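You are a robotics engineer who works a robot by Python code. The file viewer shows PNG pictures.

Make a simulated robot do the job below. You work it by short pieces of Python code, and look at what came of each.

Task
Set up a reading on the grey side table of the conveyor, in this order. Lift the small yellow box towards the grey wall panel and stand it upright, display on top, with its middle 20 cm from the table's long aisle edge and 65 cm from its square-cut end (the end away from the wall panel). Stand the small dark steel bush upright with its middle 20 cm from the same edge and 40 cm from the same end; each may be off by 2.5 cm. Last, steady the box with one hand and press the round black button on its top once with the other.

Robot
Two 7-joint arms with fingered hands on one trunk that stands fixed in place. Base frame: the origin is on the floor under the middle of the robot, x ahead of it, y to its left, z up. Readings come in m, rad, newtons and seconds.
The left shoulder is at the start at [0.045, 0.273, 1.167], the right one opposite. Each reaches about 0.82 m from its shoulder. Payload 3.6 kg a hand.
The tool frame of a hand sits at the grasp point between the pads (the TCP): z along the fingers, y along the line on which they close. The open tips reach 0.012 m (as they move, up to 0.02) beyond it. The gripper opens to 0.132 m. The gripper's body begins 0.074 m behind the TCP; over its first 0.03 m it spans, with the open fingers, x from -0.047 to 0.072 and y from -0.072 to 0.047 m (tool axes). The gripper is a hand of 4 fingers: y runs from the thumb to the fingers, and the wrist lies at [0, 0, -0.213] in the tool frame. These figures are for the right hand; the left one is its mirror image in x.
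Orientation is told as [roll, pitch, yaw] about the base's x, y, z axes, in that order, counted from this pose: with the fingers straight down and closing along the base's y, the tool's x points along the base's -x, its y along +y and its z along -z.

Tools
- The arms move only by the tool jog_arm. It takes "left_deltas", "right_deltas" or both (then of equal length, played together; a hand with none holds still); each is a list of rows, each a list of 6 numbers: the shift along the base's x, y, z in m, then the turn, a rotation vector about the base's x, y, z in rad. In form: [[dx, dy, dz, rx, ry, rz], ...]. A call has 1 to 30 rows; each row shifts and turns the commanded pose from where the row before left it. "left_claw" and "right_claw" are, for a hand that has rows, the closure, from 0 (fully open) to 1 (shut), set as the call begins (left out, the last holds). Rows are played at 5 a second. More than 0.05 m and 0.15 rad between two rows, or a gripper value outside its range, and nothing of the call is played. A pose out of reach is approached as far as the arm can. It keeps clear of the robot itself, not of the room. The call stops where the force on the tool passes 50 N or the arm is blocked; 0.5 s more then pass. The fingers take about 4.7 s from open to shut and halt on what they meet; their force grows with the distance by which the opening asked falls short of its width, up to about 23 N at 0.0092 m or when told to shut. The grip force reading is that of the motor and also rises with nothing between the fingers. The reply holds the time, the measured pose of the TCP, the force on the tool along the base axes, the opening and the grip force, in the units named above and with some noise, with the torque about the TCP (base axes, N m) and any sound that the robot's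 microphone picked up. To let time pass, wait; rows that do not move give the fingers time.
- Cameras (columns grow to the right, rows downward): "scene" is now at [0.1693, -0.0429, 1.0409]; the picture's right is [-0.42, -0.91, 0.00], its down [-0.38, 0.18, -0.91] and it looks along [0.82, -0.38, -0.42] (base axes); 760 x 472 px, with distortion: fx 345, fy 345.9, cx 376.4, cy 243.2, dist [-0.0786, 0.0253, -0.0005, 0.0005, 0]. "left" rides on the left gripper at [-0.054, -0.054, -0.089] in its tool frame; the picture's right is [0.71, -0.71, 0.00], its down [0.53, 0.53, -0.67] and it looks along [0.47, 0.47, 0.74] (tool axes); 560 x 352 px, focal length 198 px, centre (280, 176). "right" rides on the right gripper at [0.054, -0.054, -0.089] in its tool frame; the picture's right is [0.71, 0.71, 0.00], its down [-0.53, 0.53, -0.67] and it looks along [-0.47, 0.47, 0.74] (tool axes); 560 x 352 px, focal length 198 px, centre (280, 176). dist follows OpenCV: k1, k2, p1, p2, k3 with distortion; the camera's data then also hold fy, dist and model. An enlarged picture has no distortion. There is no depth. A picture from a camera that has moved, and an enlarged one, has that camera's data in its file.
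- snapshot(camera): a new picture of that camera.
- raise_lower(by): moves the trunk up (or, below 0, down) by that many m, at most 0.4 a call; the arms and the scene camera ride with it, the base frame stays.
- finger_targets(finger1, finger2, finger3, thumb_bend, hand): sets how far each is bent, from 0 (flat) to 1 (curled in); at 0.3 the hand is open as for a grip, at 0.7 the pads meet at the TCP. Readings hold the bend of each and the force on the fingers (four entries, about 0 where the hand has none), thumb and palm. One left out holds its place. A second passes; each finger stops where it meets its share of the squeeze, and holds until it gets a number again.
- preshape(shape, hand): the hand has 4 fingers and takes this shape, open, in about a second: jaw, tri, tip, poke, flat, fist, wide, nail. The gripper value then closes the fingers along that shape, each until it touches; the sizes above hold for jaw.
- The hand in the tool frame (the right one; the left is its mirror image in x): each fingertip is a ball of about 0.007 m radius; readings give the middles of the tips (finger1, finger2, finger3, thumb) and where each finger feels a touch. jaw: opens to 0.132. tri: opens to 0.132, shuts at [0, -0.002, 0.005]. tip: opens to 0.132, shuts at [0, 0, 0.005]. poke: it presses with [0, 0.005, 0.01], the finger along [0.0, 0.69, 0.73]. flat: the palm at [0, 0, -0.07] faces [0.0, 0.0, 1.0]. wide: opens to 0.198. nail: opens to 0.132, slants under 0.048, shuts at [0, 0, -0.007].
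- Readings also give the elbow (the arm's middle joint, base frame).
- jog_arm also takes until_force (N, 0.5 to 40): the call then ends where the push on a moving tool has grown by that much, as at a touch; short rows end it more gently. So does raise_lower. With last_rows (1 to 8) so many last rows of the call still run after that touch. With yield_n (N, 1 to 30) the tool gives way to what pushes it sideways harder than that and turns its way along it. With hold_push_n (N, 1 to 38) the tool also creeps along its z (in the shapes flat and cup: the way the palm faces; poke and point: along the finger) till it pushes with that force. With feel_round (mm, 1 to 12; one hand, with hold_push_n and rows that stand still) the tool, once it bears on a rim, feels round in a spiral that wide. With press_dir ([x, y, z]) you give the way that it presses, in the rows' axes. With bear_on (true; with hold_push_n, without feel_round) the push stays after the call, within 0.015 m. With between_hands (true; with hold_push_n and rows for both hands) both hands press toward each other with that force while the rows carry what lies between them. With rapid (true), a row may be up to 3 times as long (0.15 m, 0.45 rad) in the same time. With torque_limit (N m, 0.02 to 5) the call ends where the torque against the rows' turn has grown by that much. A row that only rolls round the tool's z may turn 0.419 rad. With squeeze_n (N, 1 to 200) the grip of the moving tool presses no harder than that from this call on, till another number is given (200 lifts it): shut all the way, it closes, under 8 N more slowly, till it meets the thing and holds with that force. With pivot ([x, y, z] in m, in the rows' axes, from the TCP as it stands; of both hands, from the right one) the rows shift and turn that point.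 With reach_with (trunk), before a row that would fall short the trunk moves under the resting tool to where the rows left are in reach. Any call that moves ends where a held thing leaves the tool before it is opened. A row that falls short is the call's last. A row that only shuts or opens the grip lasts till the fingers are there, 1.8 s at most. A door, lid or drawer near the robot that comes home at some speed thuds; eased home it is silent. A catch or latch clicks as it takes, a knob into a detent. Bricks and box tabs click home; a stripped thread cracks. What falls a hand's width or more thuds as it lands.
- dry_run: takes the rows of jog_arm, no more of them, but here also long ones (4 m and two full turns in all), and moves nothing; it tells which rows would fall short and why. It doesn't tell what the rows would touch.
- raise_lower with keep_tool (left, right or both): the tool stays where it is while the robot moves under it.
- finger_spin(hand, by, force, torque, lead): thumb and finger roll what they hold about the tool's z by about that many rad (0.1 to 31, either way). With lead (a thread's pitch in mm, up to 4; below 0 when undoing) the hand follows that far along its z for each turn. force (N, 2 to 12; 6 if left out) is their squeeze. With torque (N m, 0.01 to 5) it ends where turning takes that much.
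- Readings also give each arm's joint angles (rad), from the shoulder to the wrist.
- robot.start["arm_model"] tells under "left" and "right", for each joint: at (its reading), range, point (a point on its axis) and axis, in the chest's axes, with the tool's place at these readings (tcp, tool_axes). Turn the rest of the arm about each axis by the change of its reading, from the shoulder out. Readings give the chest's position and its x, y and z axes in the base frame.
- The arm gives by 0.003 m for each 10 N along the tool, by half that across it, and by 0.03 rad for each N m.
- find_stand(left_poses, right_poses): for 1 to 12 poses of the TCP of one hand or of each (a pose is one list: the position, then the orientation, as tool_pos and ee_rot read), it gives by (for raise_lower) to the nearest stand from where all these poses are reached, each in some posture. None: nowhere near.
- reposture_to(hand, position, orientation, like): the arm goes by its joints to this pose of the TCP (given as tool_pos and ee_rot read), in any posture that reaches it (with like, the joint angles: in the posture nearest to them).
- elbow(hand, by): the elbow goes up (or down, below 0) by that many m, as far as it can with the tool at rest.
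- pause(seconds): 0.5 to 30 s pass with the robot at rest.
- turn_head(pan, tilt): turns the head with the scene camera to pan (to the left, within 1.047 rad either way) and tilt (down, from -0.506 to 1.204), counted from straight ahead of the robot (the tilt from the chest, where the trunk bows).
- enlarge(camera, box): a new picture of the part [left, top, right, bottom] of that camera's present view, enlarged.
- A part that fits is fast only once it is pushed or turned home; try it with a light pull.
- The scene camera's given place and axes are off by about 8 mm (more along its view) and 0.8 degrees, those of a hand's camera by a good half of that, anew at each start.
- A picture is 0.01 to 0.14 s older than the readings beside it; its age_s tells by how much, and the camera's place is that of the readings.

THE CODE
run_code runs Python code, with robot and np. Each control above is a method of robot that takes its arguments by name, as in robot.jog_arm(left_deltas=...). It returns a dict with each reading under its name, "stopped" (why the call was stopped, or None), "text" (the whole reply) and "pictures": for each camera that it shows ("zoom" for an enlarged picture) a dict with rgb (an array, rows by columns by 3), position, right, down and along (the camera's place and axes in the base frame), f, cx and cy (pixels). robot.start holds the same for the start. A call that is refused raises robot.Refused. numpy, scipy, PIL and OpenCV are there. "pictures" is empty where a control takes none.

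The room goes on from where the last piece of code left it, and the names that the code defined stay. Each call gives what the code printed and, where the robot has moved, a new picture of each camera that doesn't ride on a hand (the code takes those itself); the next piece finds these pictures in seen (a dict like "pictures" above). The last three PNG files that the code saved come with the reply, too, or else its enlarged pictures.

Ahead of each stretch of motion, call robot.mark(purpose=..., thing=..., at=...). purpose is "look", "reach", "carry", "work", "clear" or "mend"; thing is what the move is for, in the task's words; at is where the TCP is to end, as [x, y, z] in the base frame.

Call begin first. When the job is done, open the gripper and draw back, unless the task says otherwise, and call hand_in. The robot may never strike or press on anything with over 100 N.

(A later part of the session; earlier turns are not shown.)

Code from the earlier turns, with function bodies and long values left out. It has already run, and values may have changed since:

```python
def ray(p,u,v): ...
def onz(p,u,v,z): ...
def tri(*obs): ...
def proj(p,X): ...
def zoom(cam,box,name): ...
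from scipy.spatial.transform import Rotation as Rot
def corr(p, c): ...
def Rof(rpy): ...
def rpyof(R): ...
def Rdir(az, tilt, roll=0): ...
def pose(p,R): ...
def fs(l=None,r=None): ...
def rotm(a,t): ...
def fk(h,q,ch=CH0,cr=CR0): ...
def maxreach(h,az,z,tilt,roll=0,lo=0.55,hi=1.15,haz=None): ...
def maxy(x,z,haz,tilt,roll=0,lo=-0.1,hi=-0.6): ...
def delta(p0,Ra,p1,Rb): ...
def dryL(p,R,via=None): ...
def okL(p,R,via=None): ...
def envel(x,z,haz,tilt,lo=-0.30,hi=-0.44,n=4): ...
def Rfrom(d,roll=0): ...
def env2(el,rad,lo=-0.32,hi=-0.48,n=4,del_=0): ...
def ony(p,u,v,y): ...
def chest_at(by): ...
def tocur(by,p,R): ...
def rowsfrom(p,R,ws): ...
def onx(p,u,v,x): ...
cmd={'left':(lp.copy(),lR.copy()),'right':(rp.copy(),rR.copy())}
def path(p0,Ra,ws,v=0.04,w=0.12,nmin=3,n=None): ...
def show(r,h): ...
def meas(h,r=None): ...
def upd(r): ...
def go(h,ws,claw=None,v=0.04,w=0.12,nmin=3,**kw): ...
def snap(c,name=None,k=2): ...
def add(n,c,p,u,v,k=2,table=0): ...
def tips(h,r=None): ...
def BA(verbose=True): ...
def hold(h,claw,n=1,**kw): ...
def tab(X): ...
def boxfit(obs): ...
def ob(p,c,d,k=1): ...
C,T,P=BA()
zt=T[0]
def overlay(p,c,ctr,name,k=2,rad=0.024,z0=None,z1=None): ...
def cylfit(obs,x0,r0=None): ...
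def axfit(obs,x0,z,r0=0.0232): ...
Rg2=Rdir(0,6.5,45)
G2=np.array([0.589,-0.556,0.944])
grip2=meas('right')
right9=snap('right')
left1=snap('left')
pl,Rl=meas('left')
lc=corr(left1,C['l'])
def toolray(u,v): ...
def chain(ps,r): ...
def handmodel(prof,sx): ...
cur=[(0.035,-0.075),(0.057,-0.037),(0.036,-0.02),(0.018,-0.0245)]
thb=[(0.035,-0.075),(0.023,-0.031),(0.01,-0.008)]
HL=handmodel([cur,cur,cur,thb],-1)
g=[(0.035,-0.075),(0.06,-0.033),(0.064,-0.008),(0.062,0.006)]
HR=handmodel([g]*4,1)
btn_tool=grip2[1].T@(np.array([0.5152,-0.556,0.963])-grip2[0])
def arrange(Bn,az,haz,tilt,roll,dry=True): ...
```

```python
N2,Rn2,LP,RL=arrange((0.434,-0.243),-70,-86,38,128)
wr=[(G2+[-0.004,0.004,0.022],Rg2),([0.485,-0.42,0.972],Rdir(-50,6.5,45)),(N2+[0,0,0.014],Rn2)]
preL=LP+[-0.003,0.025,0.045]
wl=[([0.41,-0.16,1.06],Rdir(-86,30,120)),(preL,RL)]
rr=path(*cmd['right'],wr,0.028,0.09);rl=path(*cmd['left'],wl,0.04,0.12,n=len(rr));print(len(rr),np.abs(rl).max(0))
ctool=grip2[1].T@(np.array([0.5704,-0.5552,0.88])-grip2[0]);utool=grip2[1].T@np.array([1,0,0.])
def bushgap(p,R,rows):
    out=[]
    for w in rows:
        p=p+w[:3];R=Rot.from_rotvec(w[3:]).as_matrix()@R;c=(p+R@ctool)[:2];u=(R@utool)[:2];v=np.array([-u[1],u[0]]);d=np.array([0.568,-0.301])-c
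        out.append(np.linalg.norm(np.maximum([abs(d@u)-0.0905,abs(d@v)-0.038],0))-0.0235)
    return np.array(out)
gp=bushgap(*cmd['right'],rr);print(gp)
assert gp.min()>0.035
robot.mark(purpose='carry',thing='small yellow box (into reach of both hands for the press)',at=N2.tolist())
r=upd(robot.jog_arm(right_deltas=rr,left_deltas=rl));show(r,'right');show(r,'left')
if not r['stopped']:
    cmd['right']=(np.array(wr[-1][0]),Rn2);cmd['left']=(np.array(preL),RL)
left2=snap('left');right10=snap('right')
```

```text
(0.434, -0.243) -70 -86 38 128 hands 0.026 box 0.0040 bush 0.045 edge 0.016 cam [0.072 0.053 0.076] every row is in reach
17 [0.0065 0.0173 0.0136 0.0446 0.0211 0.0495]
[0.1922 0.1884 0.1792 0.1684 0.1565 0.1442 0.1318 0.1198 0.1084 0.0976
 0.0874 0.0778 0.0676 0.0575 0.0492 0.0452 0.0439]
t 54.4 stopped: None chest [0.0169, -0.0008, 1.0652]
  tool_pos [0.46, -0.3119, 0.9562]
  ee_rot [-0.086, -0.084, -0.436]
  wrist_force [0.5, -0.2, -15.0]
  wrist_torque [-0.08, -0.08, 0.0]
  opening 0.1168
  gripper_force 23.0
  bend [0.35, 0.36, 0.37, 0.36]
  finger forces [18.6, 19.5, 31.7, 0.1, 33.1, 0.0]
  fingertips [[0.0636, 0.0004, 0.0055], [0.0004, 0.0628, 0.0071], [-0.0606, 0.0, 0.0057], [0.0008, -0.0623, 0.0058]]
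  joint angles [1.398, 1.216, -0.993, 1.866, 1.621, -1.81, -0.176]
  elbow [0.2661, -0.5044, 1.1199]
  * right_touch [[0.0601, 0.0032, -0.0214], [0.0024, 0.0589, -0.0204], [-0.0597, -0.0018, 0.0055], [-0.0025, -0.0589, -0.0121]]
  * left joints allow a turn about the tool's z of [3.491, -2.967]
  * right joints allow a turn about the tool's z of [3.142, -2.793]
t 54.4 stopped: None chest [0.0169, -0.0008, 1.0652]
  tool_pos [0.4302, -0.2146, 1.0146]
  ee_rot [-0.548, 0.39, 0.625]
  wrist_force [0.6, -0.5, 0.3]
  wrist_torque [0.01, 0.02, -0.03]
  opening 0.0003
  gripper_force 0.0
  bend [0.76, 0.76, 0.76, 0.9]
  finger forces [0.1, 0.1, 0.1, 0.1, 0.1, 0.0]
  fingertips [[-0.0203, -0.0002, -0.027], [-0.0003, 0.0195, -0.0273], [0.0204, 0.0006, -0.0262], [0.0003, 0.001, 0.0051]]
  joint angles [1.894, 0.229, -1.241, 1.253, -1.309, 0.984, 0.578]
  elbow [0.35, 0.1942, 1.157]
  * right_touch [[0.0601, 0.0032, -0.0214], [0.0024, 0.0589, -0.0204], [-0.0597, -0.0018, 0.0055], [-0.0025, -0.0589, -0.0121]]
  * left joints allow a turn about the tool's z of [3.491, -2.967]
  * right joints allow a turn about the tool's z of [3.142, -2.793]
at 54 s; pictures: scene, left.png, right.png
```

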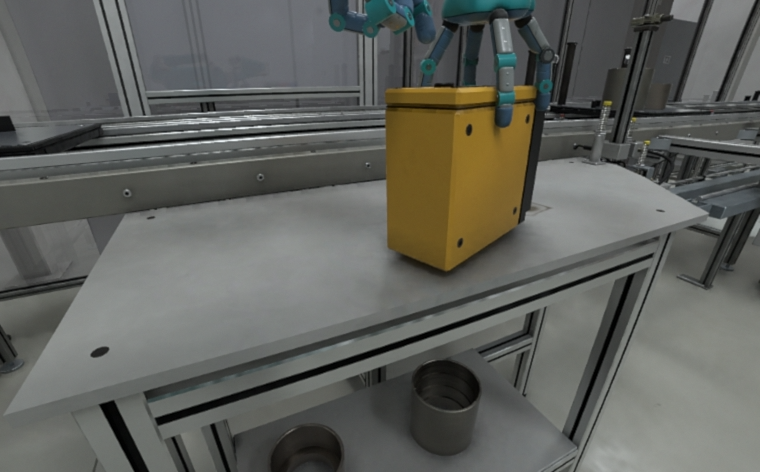

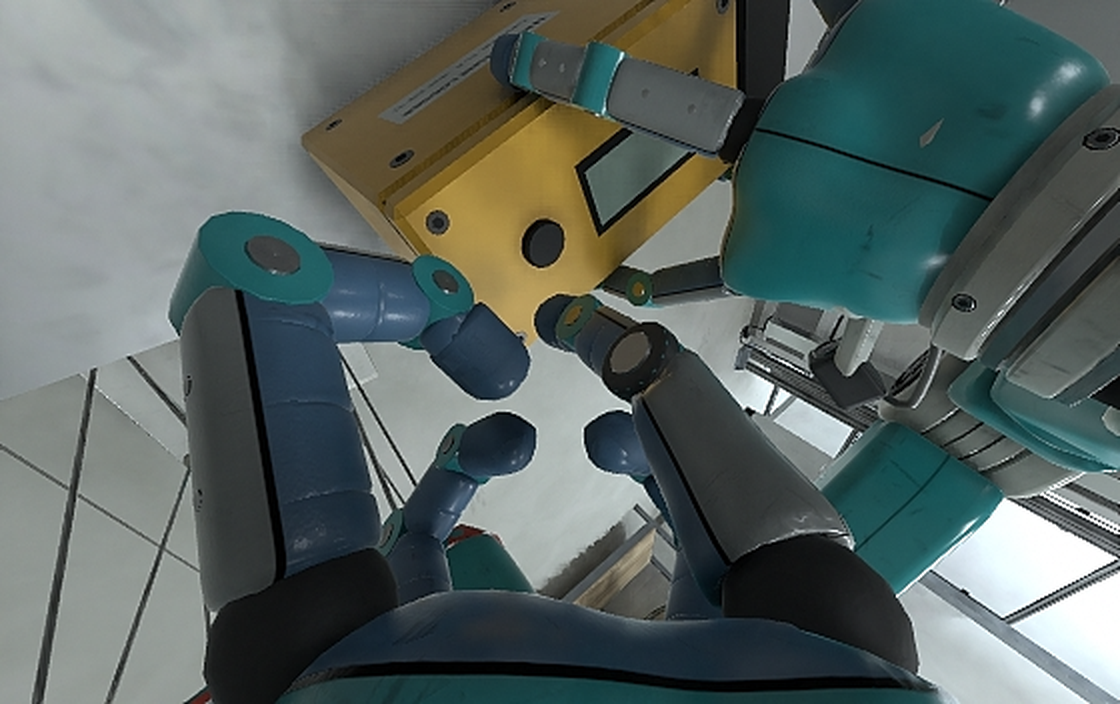

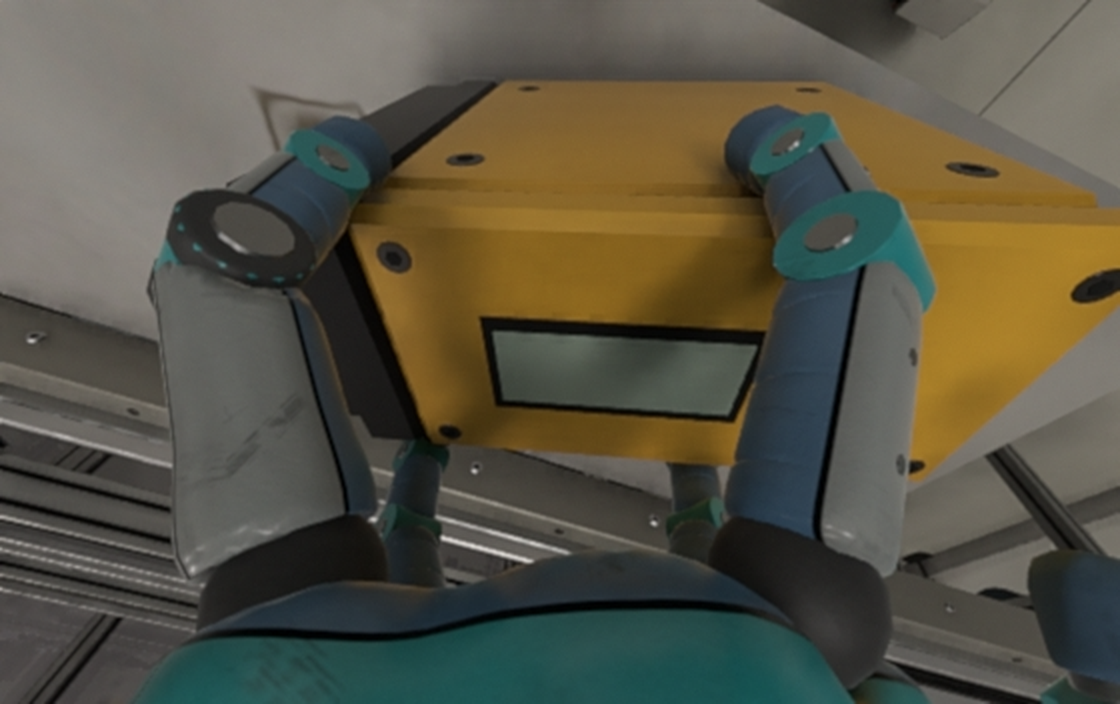

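```python
r=go('right',[(N2,Rn2)],v=0.004);show(r,'left')
left3=snap('left');z21=zoom('left',[200,70,340,200],'z21');z22=zoom('scene',[360,0,520,130],'z22')
p,R=meas('right');print('button by grip',p+R@btn_tool);print(tips('left'))
```

```text
t 56.1 stopped: None chest [0.0166, -0.0008, 1.0653]
  tool_pos [0.4597, -0.3122, 0.9434]
  ee_rot [-0.068, -0.078, -0.439]
  wrist_force [0.0, -0.4, -10.3]
  wrist_torque [0.21, -0.03, 0.02]
  opening 0.1168
  gripper_force 22.8
  bend [0.35, 0.36, 0.37, 0.36]
  finger forces [19.1, 19.4, 31.6, 0.1, 32.6, 0.0]
  fingertips [[0.0636, 0.0004, 0.0055], [0.0004, 0.0628, 0.0071], [-0.0606, 0.0, 0.0057], [0.0008, -0.0623, 0.0058]]
  joint angles [1.37, 1.22, -0.993, 1.873, 1.611, -1.778, -0.18]
  elbow [0.2601, -0.5115, 1.1099]
  * right_touch [[0.0597, 0.0029, -0.0211], [0.0028, 0.0589, -0.0198], [-0.0592, -0.0021, 0.0064], [-0.003, -0.0581, -0.0123]]
  * right joints allow a turn about the tool's z of [3.142, -2.793]
t 56.1 stopped: None chest [0.0166, -0.0008, 1.0653]
  tool_pos [0.4302, -0.2145, 1.0146]
  ee_rot [-0.548, 0.39, 0.625]
  wrist_force [0.4, 0.7, -1.2]
  wrist_torque [0.0, 0.01, 0.0]
  opening 0.0003
  gripper_force 0.1
  bend [0.76, 0.76, 0.76, 0.9]
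  finger forces [0.0, 0.0, 0.1, 0.0, 0.0, 0.1]
  fingertips [[-0.0203, -0.0002, -0.027], [-0.0003, 0.0195, -0.0273], [0.0204, 0.0006, -0.0262], [0.0003, 0.001, 0.0051]]
  joint angles [1.894, 0.229, -1.241, 1.253, -1.307, 0.984, 0.578]
  elbow [0.35, 0.1942, 1.157]
  * right_touch [[0.0597, 0.0029, -0.0211], [0.0028, 0.0589, -0.0198], [-0.0592, -0.0021, 0.0064], [-0.003, -0.0581, -0.0123]]
  * right joints allow a turn about the tool's z of [3.142, -2.793]
z21 (352, 560, 3) {'position': array([ 0.5026, -0.1626,  1.0909]), 'right': array([-0.0622, -0.7897,  0.6103]), 'down': array([-0.769 ,  0.4277,  0.4751]), 'along': array([-0.6362, -0.4398, -0.6339]), 'f': 537.3, 'cx': 307.1, 'cy': 287.0, 'age_s': 0.101}
z22 (473, 760, 3) {'position': array([ 0.1711, -0.0433,  0.9675]), 'right': array([-0.4198, -0.9076,  0.0002]), 'down': array([-0.3801,  0.1757, -0.9081]), 'along': array([ 0.8242, -0.3813, -0.4188]), 'f': 1169.1, 'cx': 154.9, 'cy': 858.0, 'age_s': 0.106}
button by grip [ 0.4337 -0.2422  0.9647]
[[ 0.4444 -0.1871  1.0283]
 [ 0.4164 -0.1864  1.0266]
 [ 0.4134 -0.2091  1.0428]
 [ 0.4295 -0.2172  1.0102]]
at 56 s; pictures: scene, left.png, z21.png, z22.png
```

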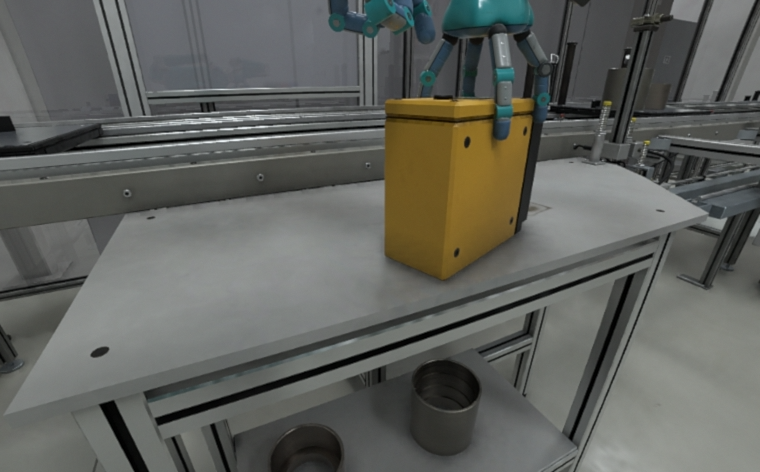

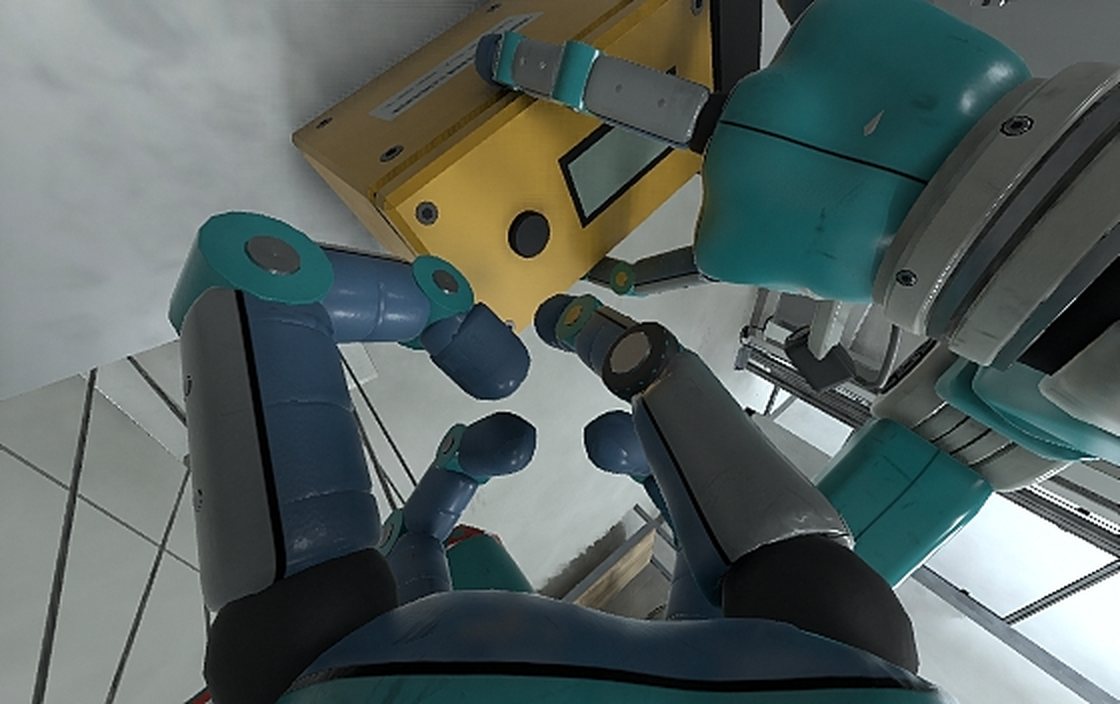

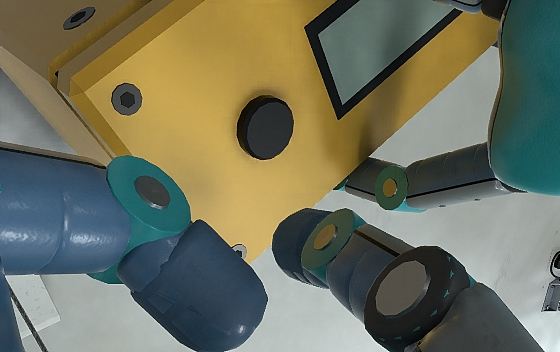

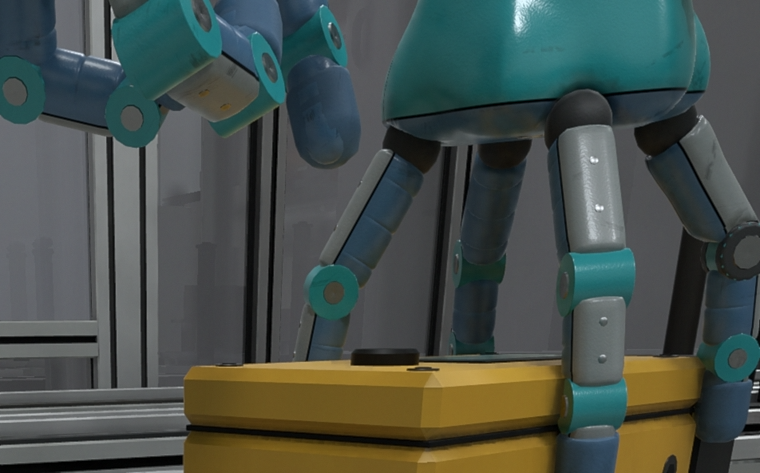

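```python
Xb,e=tri((corr(z21,C['l']),269,128),(corr(z22,C['s']),385,350));print('button',Xb,e)
Xt,e=tri((corr(z21,C['l']),309,247),(corr(z22,C['s']),327,137));print('tip',Xt,e,tips('left')[3])
pl,Rl=meas('left');tip=tips('left')[3]
target=(Xb+(tip-Xt)+p+R@btn_tool)/2;print(target)
dl=np.r_[target[:2]-tip[:2],0.9635+0.007+0.009-tip[2]]
above=cmd['left'][0]+dl
robot.mark(purpose='reach',thing='round black button',at=above.tolist())
rl=path(*cmd['left'],[(cmd['left'][0]+dl*[0.85,0.85,0.55],RL),(above,RL)],0.012);rr=path(*cmd['right'],[(N2-[0,0,0.005],Rn2)],n=len(rl))
r=upd(robot.jog_arm(right_deltas=rr,left_deltas=rl));show(r,'right');show(r,'left')
if not r['stopped']:
    cmd['right']=(N2-[0,0,0.005],Rn2);cmd['left']=(above,RL)
print(tips('left'))
left4=snap('left');z23=zoom('left',[200,90,340,220],'z23');z24=zoom('scene',[360,20,520,150],'z24')
```

```text
button [ 0.4365 -0.2429  0.9626] [0.0001, 0.0001]
tip [ 0.4322 -0.2194  1.0092] [0.0005, 0.0005] [ 0.4295 -0.2172  1.0102]
[ 0.4337 -0.2414  0.9641]
t 58.5 stopped: None chest [0.0159, -0.0008, 1.0664]
  tool_pos [0.4592, -0.3119, 0.9429]
  ee_rot [-0.068, -0.08, -0.44]
  wrist_force [0.1, -1.2, 1.0]
  wrist_torque [0.29, -0.07, -0.07]
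  opening 0.1168
  gripper_force 24.1
  bend [0.35, 0.36, 0.37, 0.36]
  finger forces [18.9, 19.5, 31.3, 0.0, 32.8, 0.0]
  fingertips [[0.0636, 0.0004, 0.0055], [0.0004, 0.0628, 0.0071], [-0.0606, 0.0, 0.0057], [0.0008, -0.0623, 0.0058]]
  joint angles [1.367, 1.22, -0.991, 1.873, 1.609, -1.775, -0.18]
  elbow [0.2659, -0.509, 1.1091]
  * right_touch [[0.0601, 0.0027, -0.0216], [0.0019, 0.0594, -0.021], [-0.0593, -0.0019, 0.006], [-0.0031, -0.059, -0.0119]]
  * left joints allow a turn about the tool's z of [3.491, -2.443]
  * right joints allow a turn about the tool's z of [3.142, -2.793]
t 58.5 stopped: None chest [0.0159, -0.0008, 1.0664]
  tool_pos [0.4345, -0.2375, 0.9851]
  ee_rot [-0.548, 0.39, 0.625]
  wrist_force [-0.1, -1.1, 0.0]
  wrist_torque [0.03, 0.0, 0.03]
  opening 0.0003
  gripper_force 0.1
  bend [0.76, 0.76, 0.76, 0.9]
  finger forces [0.0, 0.0, 0.0, 0.1, 0.1, 0.1]
  fingertips [[-0.0203, -0.0002, -0.027], [-0.0003, 0.0195, -0.0273], [0.0204, 0.0006, -0.0262], [0.0003, 0.001, 0.0051]]
  joint angles [1.866, 0.129, -1.267, 1.14, -1.326, 0.951, 0.534]
  elbow [0.3469, 0.1685, 1.1369]
  * right_touch [[0.0601, 0.0027, -0.0216], [0.0019, 0.0594, -0.021], [-0.0593, -0.0019, 0.006], [-0.0031, -0.059, -0.0119]]
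  * left joints allow a turn about the tool's z of [3.491, -2.443]
  * right joints allow a turn about the tool's z of [3.142, -2.793]
[[ 0.4487 -0.2101  0.9988]
 [ 0.4207 -0.2094  0.9971]
 [ 0.4177 -0.2321  1.0133]
 [ 0.4338 -0.2402  0.9807]]
z23 (352, 560, 3) {'position': array([ 0.507 , -0.1856,  1.0602]), 'right': array([-0.0638, -0.7898,  0.61  ]), 'down': array([-0.7687,  0.4287,  0.4748]), 'along': array([-0.6365, -0.4387, -0.6344]), 'f': 537.3, 'cx': 307.1, 'cy': 232.9, 'age_s': 0.119}
z24 (473, 760, 3) {'position': array([ 0.1704, -0.0429,  0.9677]), 'right': array([-0.4198, -0.9076,  0.0002]), 'down': array([-0.3793,  0.1753, -0.9085]), 'along': array([ 0.8245, -0.3814, -0.4179]), 'f': 1181.6, 'cx': 153.3, 'cy': 792.6, 'age_s': 0.091}
at 59 s; pictures: scene, left.png, z23.png, z24.png
```

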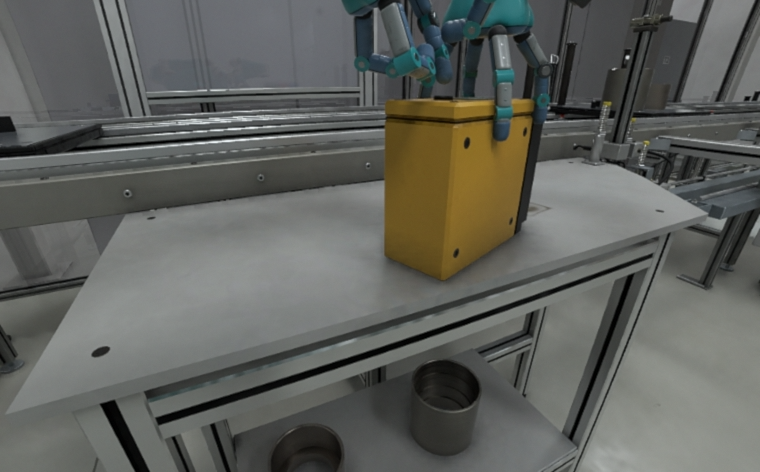

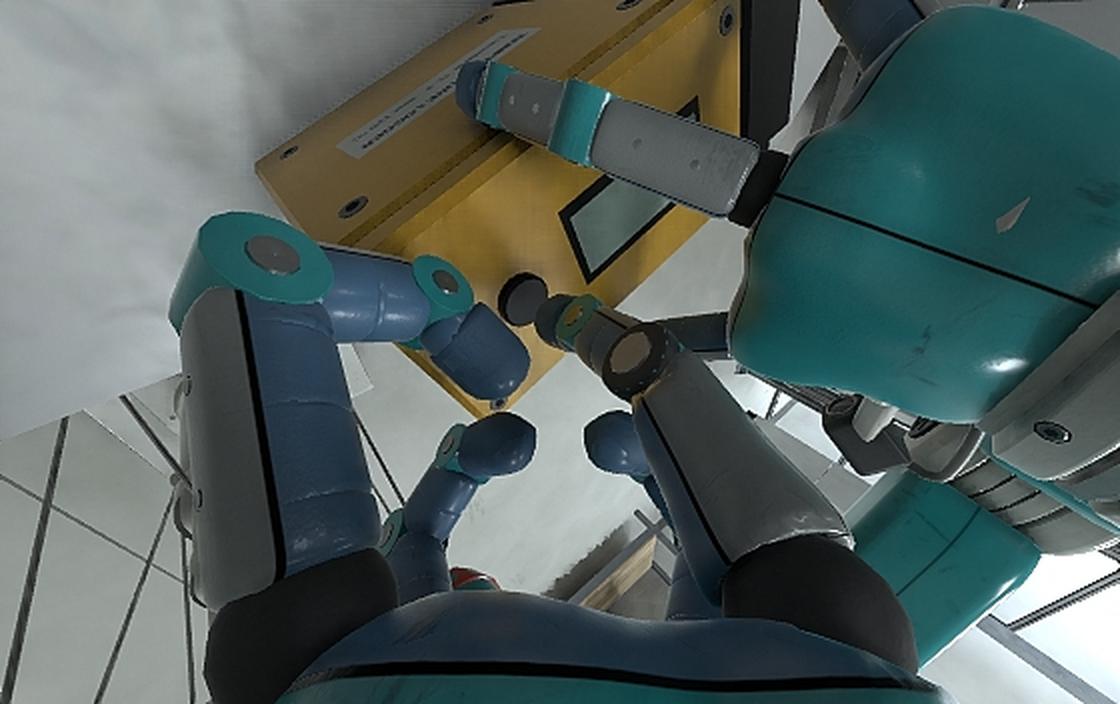

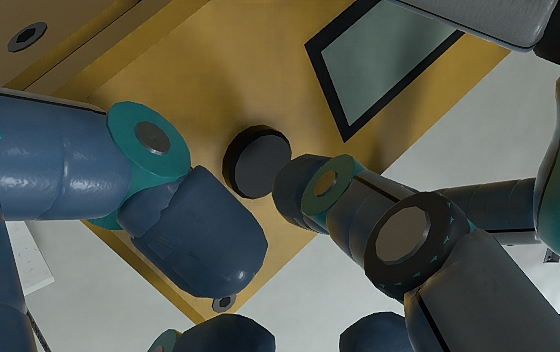

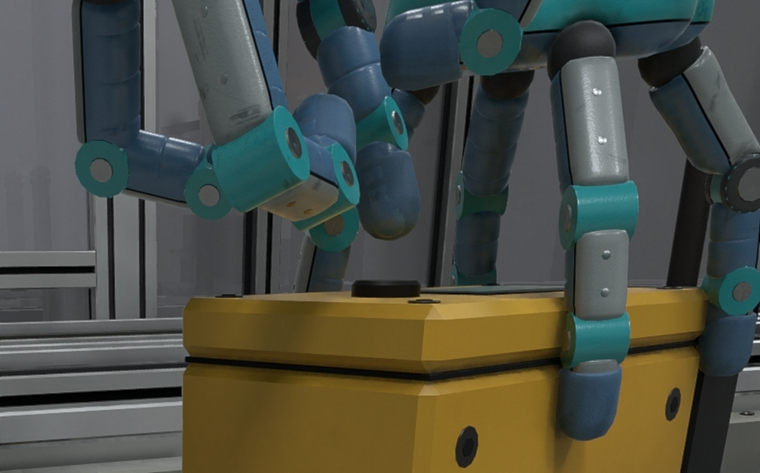

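```python
down=above+[0,0,-0.0165]
robot.mark(purpose='work',thing='round black button',at=down.tolist())
r=go('left',[(down,RL)],v=0.003,until_force=25);print(r['text'])
print(tips('left'))
z25=zoom('left',[200,90,340,220],'z25');z26=zoom('scene',[400,55,490,125],'z26');left5=snap('left')
```

```text
t 60.6 stopped: None chest [0.0156, -0.0007, 1.0664]
  tool_pos [0.4347, -0.2377, 0.9728]
  ee_rot [-0.554, 0.391, 0.623]
  wrist_force [-2.3, 0.8, 7.1]
  wrist_torque [-0.01, 0.0, -0.03]
  opening 0.0003
  gripper_force 0.1
  bend [0.76, 0.76, 0.76, 0.9]
  finger forces [0.0, 0.0, 0.1, 0.0, 6.3, 0.1]
  fingertips [[-0.0203, -0.0002, -0.027], [-0.0003, 0.0195, -0.0273], [0.0204, 0.0006, -0.0262], [0.0003, 0.001, 0.0051]]
  joint angles [1.845, 0.131, -1.283, 1.157, -1.344, 0.925, 0.539]
  elbow [0.3481, 0.1718, 1.1318]
  * left_touch [None, None, None, [-0.0044, -0.0004, 0.0132]]
  * right_touch [[0.06, 0.0025, -0.021], [0.0044, 0.059, -0.0214], [-0.0589, -0.0025, 0.0064], [-0.003, -0.0594, -0.0123]]
  * left joints allow a turn about the tool's z of [3.491, -2.618]
  * heard click
time: 60.6
left_tool_pos: [0.4347, -0.2377, 0.9728]
left_ee_rot: [-0.554, 0.391, 0.623]
left_wrist_force: [-2.3, 0.8, 7.1]
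left_wrist_torque: [-0.01, 0.0, -0.03]
left_opening: 0.0003
left_gripper_force: 0.1
left_shape: poke
left_bend: [0.76, 0.76, 0.76, 0.9]
left_finger forces: [0.0, 0.0, 0.1, 0.0, 6.3, 0.1]
left_fingertips: [[-0.0203, -0.0002, -0.027], [-0.0003, 0.0195, -0.0273], [0.0204, 0.0006, -0.0262], [0.0003, 0.001, 0.0051]]
left_touch: [-, -, -, [-0.0044, -0.0004, 0.0132]]
left_joint angles: [1.845, 0.131, -1.283, 1.157, -1.344, 0.925, 0.539]
left_elbow: [0.3481, 0.1718, 1.1318]
right_tool_pos: [0.4604, -0.3124, 0.944]
right_ee_rot: [-0.068, -0.08, -0.44]
right_wrist_force: [2.1, -3.1, 0.5]
right_wrist_torque: [0.3, -0.06, -0.03]
right_opening: 0.1167
right_gripper_force: 22.9
right_shape: wide
right_bend: [0.35, 0.36, 0.37, 0.36]
right_finger forces: [18.6, 20.0, 31.5, 0.0, 32.3, 0.1]
right_fingertips: [[0.0636, 0.0004, 0.0055], [0.0004, 0.0628, 0.0071], [-0.0606, 0.0, 0.0057], [0.0008, -0.0623, 0.0058]]
right_touch: [[0.06, 0.0025, -0.021], [0.0044, 0.059, -0.0214], [-0.0589, -0.0025, 0.0064], [-0.003, -0.0594, -0.0123]]
right_joint angles: [1.367, 1.218, -0.993, 1.873, 1.609, -1.775, -0.182]
right_elbow: [0.2659, -0.509, 1.1091]
left joints allow a turn about the tool's z of: [3.491, -2.618]
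trunk travel left (down, up): [-0.345, 0.331]
chest position: [0.0156, -0.0007, 1.0664]
chest axes: [[0.9978, 0.0, -0.0666], [0.0, 1.0, 0.0001], [0.0666, -0.0001, 0.9978]]
head pan, tilt: [-0.433, 0.429]
heard: click
[[ 0.4489 -0.2102  0.9864]
 [ 0.4209 -0.2095  0.9847]
 [ 0.4178 -0.2322  1.0009]
 [ 0.434  -0.2404  0.9684]]
z25 (352, 560, 3) {'position': array([ 0.5078, -0.1856,  1.0483]), 'right': array([-0.0645, -0.7867,  0.6141]), 'down': array([-0.7695,  0.431 ,  0.4713]), 'along': array([-0.6354, -0.442 , -0.6332]), 'f': 537.3, 'cx': 307.1, 'cy': 232.9, 'age_s': 0.12}
z26 (473, 760, 3) {'position': array([ 0.17  , -0.0428,  0.9678]), 'right': array([-0.4198, -0.9076,  0.0001]), 'down': array([-0.379 ,  0.1752, -0.9087]), 'along': array([ 0.8247, -0.3815, -0.4175]), 'f': 2198.8, 'cx': -68.2, 'cy': 1230.4, 'age_s': 0.093}
at 61 s; pictures: scene, z25.png, z26.png, left.png
```

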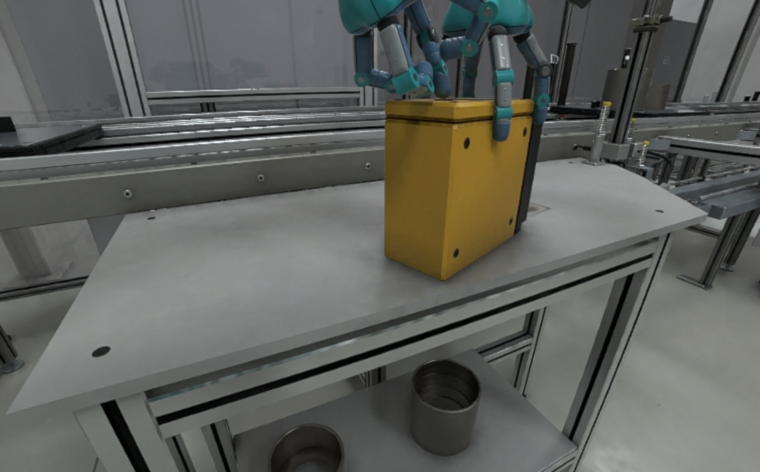

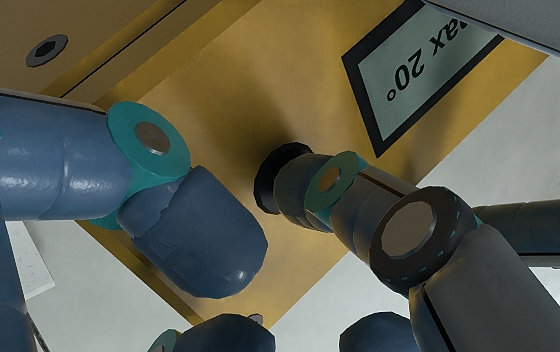

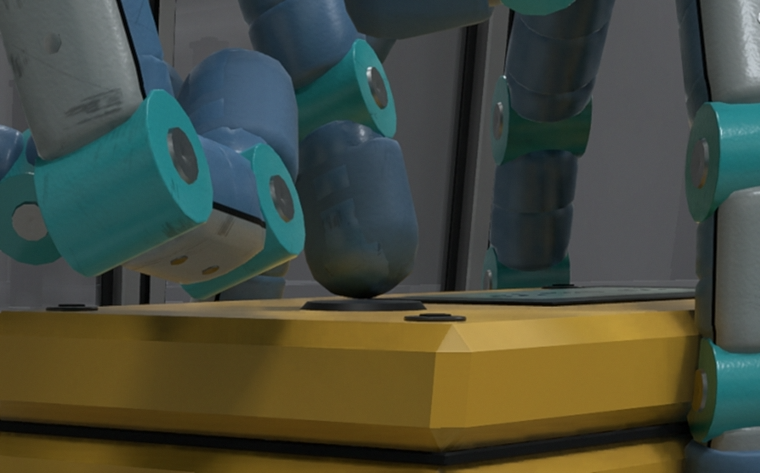

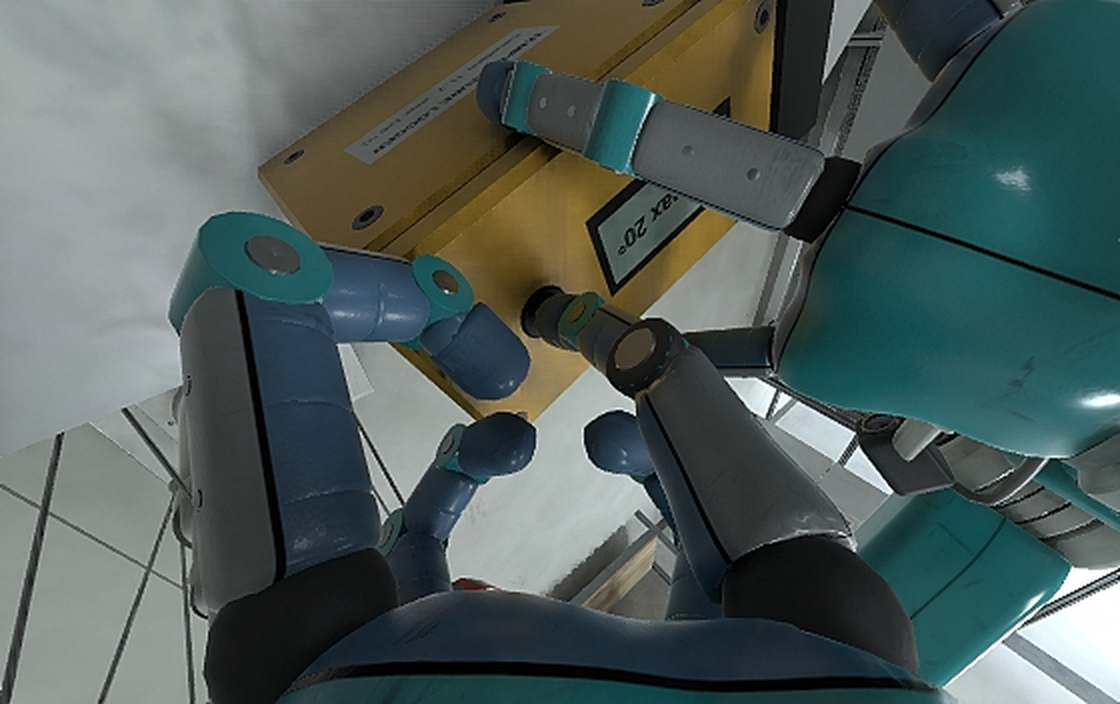

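```python
awayL=np.array([0.41,-0.13,1.07])
robot.mark(purpose='clear',thing='round black button',at=awayL.tolist())
r=go('left',[(above+[0,0.003,0.012],RL),(awayL,RL)],v=0.035)
assert not r['stopped']
G3=G2+[0.0005,0.002,0]
wr=[(N2+[0,-0.003,0.02],Rn2),([0.485,-0.42,0.972],Rdir(-50,6.5,45)),(G3+[-0.004,0.004,0.022],Rg2),(G3+[0,0,0.011],Rg2)]
rr=path(*cmd['right'],wr,0.028,0.09);gp=bushgap(*cmd['right'],rr);print(gp)
t=robot.dry_run(right_deltas=rr)['text'];print(t)
assert gp.min()>0.035 and 'every row' in t
robot.mark(purpose='carry',thing='small yellow box',at=G3.tolist())
r=go('right',wr,v=0.028,w=0.09)
right11=snap('right')
```

```text
t 62.5 stopped: None chest [0.016, -0.0008, 1.0664]
  tool_pos [0.4099, -0.1281, 1.0708]
  ee_rot [-0.549, 0.391, 0.626]
  wrist_force [-0.4, 0.0, 1.0]
  wrist_torque [0.02, 0.01, -0.04]
  opening 0.0003
  gripper_force 0.1
  bend [0.76, 0.76, 0.76, 0.91]
  finger forces [0.1, 0.1, 0.1, 0.1, 0.1, 0.1]
  fingertips [[-0.0203, -0.0002, -0.027], [-0.0003, 0.0195, -0.0273], [0.0204, 0.0006, -0.0262], [-0.0007, 0.0004, 0.0063]]
  joint angles [1.897, 0.525, -1.168, 1.58, -1.258, 1.054, 0.665]
  elbow [0.3517, 0.283, 1.1903]
  * right_touch [[0.0603, 0.0031, -0.021], [0.003, 0.0586, -0.0212], [-0.0589, -0.0019, 0.0059], [-0.0029, -0.0584, -0.0119]]
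  * left joints allow a turn about the tool's z of [3.665, -3.665]
[0.0441 0.0449 0.0475 0.0562 0.0691 0.0806 0.0904 0.1005 0.1111 0.122
 0.1333 0.1449 0.1569 0.169  0.181  0.1887 0.1916]
every row is in reach
right fingertips at the last pose, as now bent (base frame): [[0.545, -0.599, 0.942], [0.546, -0.509, 0.941], [0.633, -0.51, 0.952], [0.634, -0.597, 0.952]]
t 66.6 stopped: None chest [0.0151, -0.0003, 1.0679]
  tool_pos [0.5898, -0.5524, 0.9532]
  ee_rot [-0.083, -0.086, 0.782]
  wrist_force [0.1, -0.1, -14.5]
  wrist_torque [-0.01, -0.06, 0.0]
  opening 0.1167
  gripper_force 23.0
  bend [0.35, 0.36, 0.37, 0.36]
  finger forces [17.5, 18.1, 32.3, 0.0, 33.2, 0.1]
  fingertips [[0.0636, 0.0004, 0.0055], [0.0004, 0.0628, 0.0071], [-0.0606, 0.0, 0.0057], [0.0008, -0.0623, 0.0058]]
  joint angles [1.419, 1.124, -0.979, 0.691, 1.459, -1.655, -2.484]
  elbow [0.2881, -0.4875, 1.1117]
  * right_touch [[0.0606, 0.0032, -0.0193], [0.0037, 0.0591, -0.019], [-0.059, -0.0023, 0.0059], [-0.0021, -0.0589, -0.0125]]
  * right joints allow a turn about the tool's z of [5.411, -0.524]
at 67 s; pictures: scene, right.png
```

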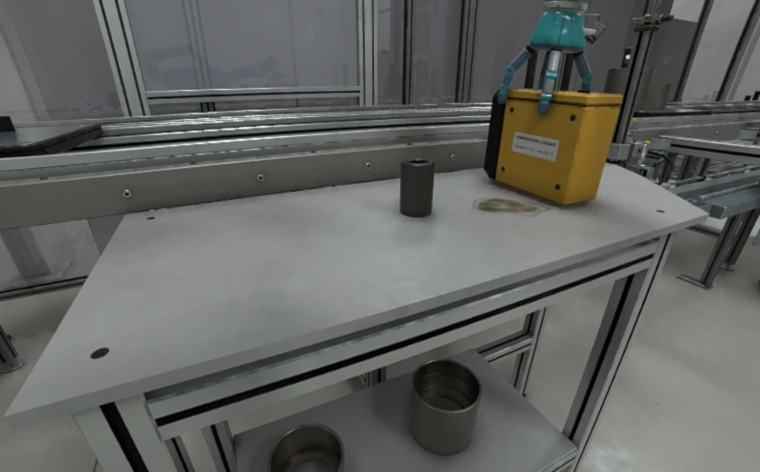

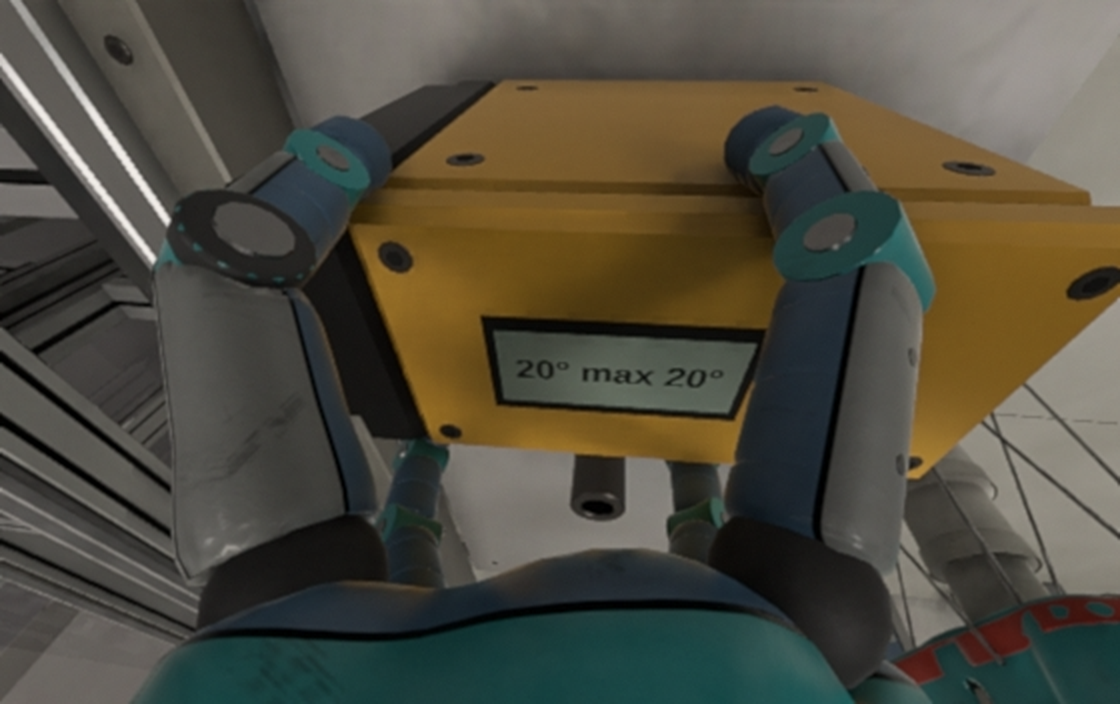

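```python
r=go('right',[(G3-[0,0,0.004],Rg2)],v=0.004,until_force=28)
assert r['right_wrist_force'][2]>-7
awayR=np.array([0.53,-0.54,1.06])
robot.mark(purpose='clear',thing='small yellow box',at=awayR.tolist())
r=hold('right',0.2,1)
assert max(r['right_finger forces'])<1
r=go('right',[(G3+[-0.004,0,0.055],Rg2),(awayR,Rg2)],v=0.035)
right12=snap('right');z27=zoom('scene',[360,60,660,250],'z27')
```

```text
t 68.3 stopped: None chest [0.0162, -0.0008, 1.0684]
  tool_pos [0.5886, -0.5524, 0.9434]
  ee_rot [-0.067, -0.077, 0.784]
  wrist_force [3.8, -0.7, -0.7]
  wrist_torque [0.13, 0.5, 0.05]
  opening 0.1167
  gripper_force 23.0
  bend [0.35, 0.36, 0.37, 0.36]
  finger forces [19.1, 18.8, 31.4, 0.0, 32.4, 0.0]
  fingertips [[0.0636, 0.0004, 0.0055], [0.0004, 0.0628, 0.0071], [-0.0606, 0.0, 0.0057], [0.0008, -0.0623, 0.0058]]
  joint angles [1.408, 1.11, -0.977, 0.672, 1.457, -1.656, -2.496]
  elbow [0.288, -0.4881, 1.1102]
  * right_touch [[0.0607, 0.003, -0.0211], [0.0028, 0.0587, -0.0197], [-0.0588, -0.0017, 0.0062], [-0.0025, -0.0592, -0.0125]]
  * right joints allow a turn about the tool's z of [5.411, -0.524]
t 71.2 stopped: None chest [0.0142, -0.0014, 1.0671]
  tool_pos [0.5888, -0.5511, 0.9462]
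  ee_rot [-0.062, -0.074, 0.783]
  wrist_force [0.2, 0.1, -0.5]
  wrist_torque [-0.01, -0.01, 0.01]
  opening 0.1599
  gripper_force 0.0
  bend [0.17, 0.17, 0.18, 0.08]
  finger forces [0.0, 0.0, 0.1, 0.1, 0.0, 0.0]
  fingertips [[0.0861, -0.0004, -0.003], [-0.0003, 0.0857, -0.0022], [-0.0846, 0.0006, -0.003], [0.0006, -0.0854, -0.0039]]
  joint angles [1.415, 1.103, -0.977, 0.658, 1.454, -1.667, -2.501]
  elbow [0.2906, -0.4794, 1.1106]
  * left_mean force [0.05, -0.08, -0.11]
  * right_mean force [0.14, -0.57, -2.74]
  * right joints allow a turn about the tool's z of [5.411, -0.524]
t 73.6 stopped: None chest [0.0142, -0.0014, 1.0671]
  tool_pos [0.5299, -0.5403, 1.0584]
  ee_rot [-0.081, -0.081, 0.785]
  wrist_force [-0.7, -0.2, -0.4]
  wrist_torque [0.02, 0.0, 0.0]
  opening 0.1596
  gripper_force 0.0
  bend [0.17, 0.17, 0.18, 0.08]
  finger forces [0.0, 0.0, 0.0, 0.1, 0.0, 0.0]
  fingertips [[0.0861, -0.0004, -0.003], [-0.0003, 0.0857, -0.0022], [-0.0846, 0.0006, -0.003], [0.0006, -0.0854, -0.0039]]
  joint angles [1.494, 1.321, -0.883, 1.007, 1.504, -1.895, -2.321]
  elbow [0.2432, -0.5194, 1.1541]
  * right joints allow a turn about the tool's z of [5.236, -0.524]
z27 (473, 760, 3) {'position': array([ 0.1705, -0.0428,  0.9688]), 'right': array([-0.4198, -0.9076,  0.0004]), 'down': array([-0.3795,  0.1751, -0.9085]), 'along': array([ 0.8245, -0.3815, -0.418 ]), 'f': 814.6, 'cx': 46.3, 'cy': 455.3, 'age_s': 0.104}
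at 74 s; pictures: scene, right.png, z27.png
```

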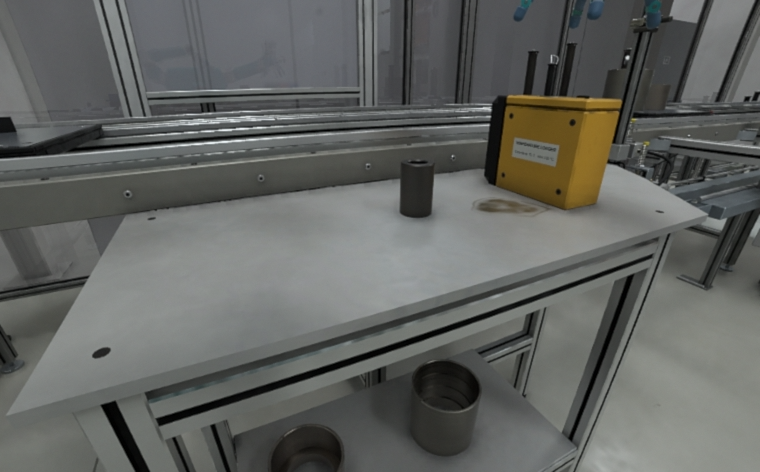

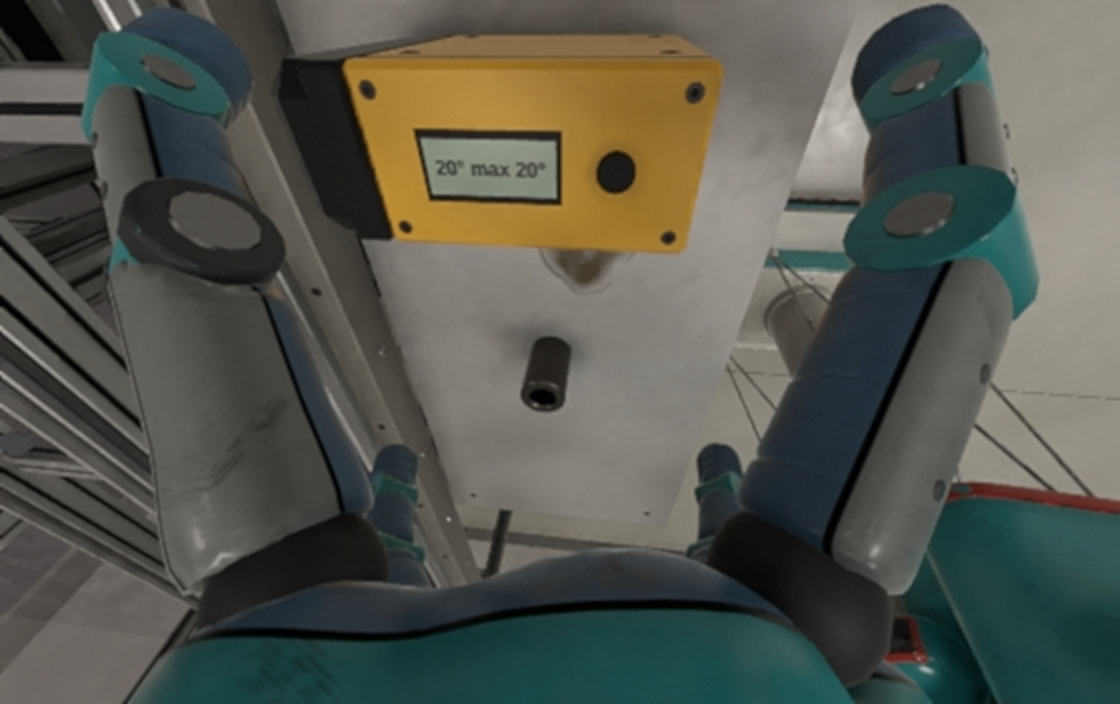

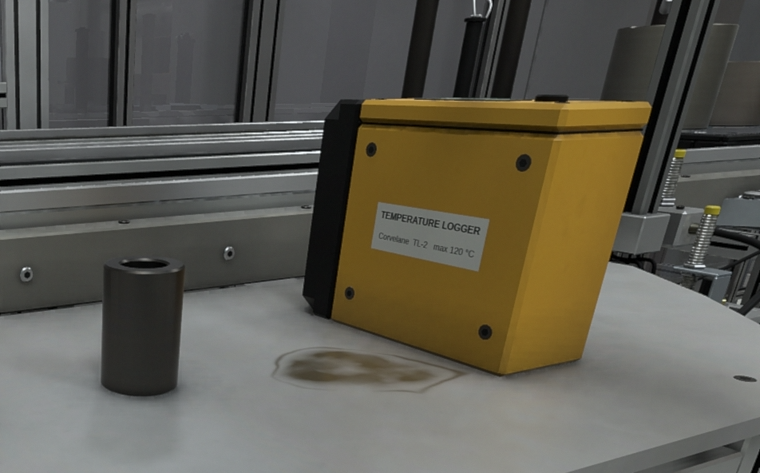

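```python
boxfit(ob(right12,'r',dict(tFR=(367,90),tNR=(695,92),tFL=(405,227),tNL=(668,238),button=(617,172)),2))
boxfit(ob(z27,'s',dict(bNL=(501,376),bNR=(582,359))))
X,e=tri((corr(right12,C['r']),543/2,396/2),(corr(z27,C['s']),144,264));print('bush',X,e,tab(X))
q=corr(right12,C['r'])
for n,uv in dict(edge1=(857,0),edge2=(745,320),corner=(666,526),screw=(647,513)).items(): print(n,tab(onz(q,uv[0]/2,uv[1]/2,zt)))
print('press spot',tab(N2+Rn2@ctool),np.linalg.norm(tab(N2+Rn2@ctool)-[0.2,0.65]))
robot.mark(purpose='clear',thing='round black button',at=awayL.tolist())
r=upd(robot.preshape(shape='jaw',hand='left'));print(r['left_opening'],r['stopped'])
```

```text
centre [ 0.5679 -0.5516] table [0.1971 0.649 ] yaw 0.13422146615299288 button [ 0.513 -0.552] res 0.0008011677750283108
centre [ 0.5669 -0.5463] table [0.1961 0.6437] yaw 0.21740776696765793 button [ 0.5119 -0.5468] res 0.0008459893088739318
bush [ 0.5675 -0.3016  0.8725] [0.0023, 0.0023] [0.1974 0.399 ]
edge1 [0.0018 0.7041]
edge2 [-0.003   0.4613]
corner [-0.0004  0.0056]
screw [0.0384 0.0453]
press spot [0.0833 0.3916] 0.2835137034247933
0.132 None
at 75 s; pictures: scene
```

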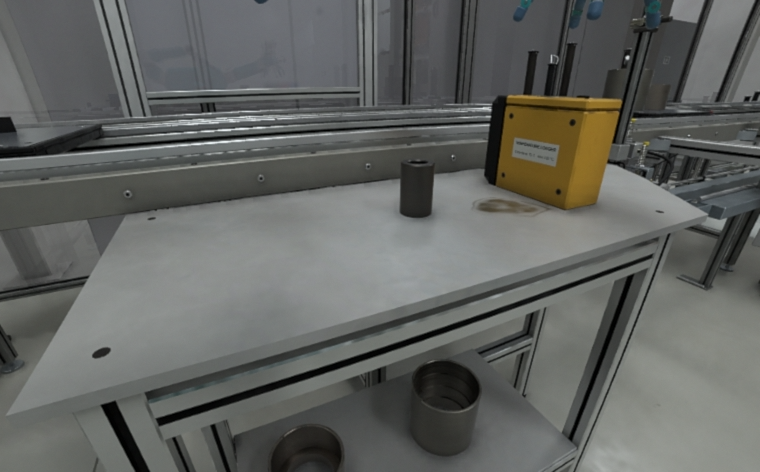

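Request:
hand_in()

```text
Handed in.
```

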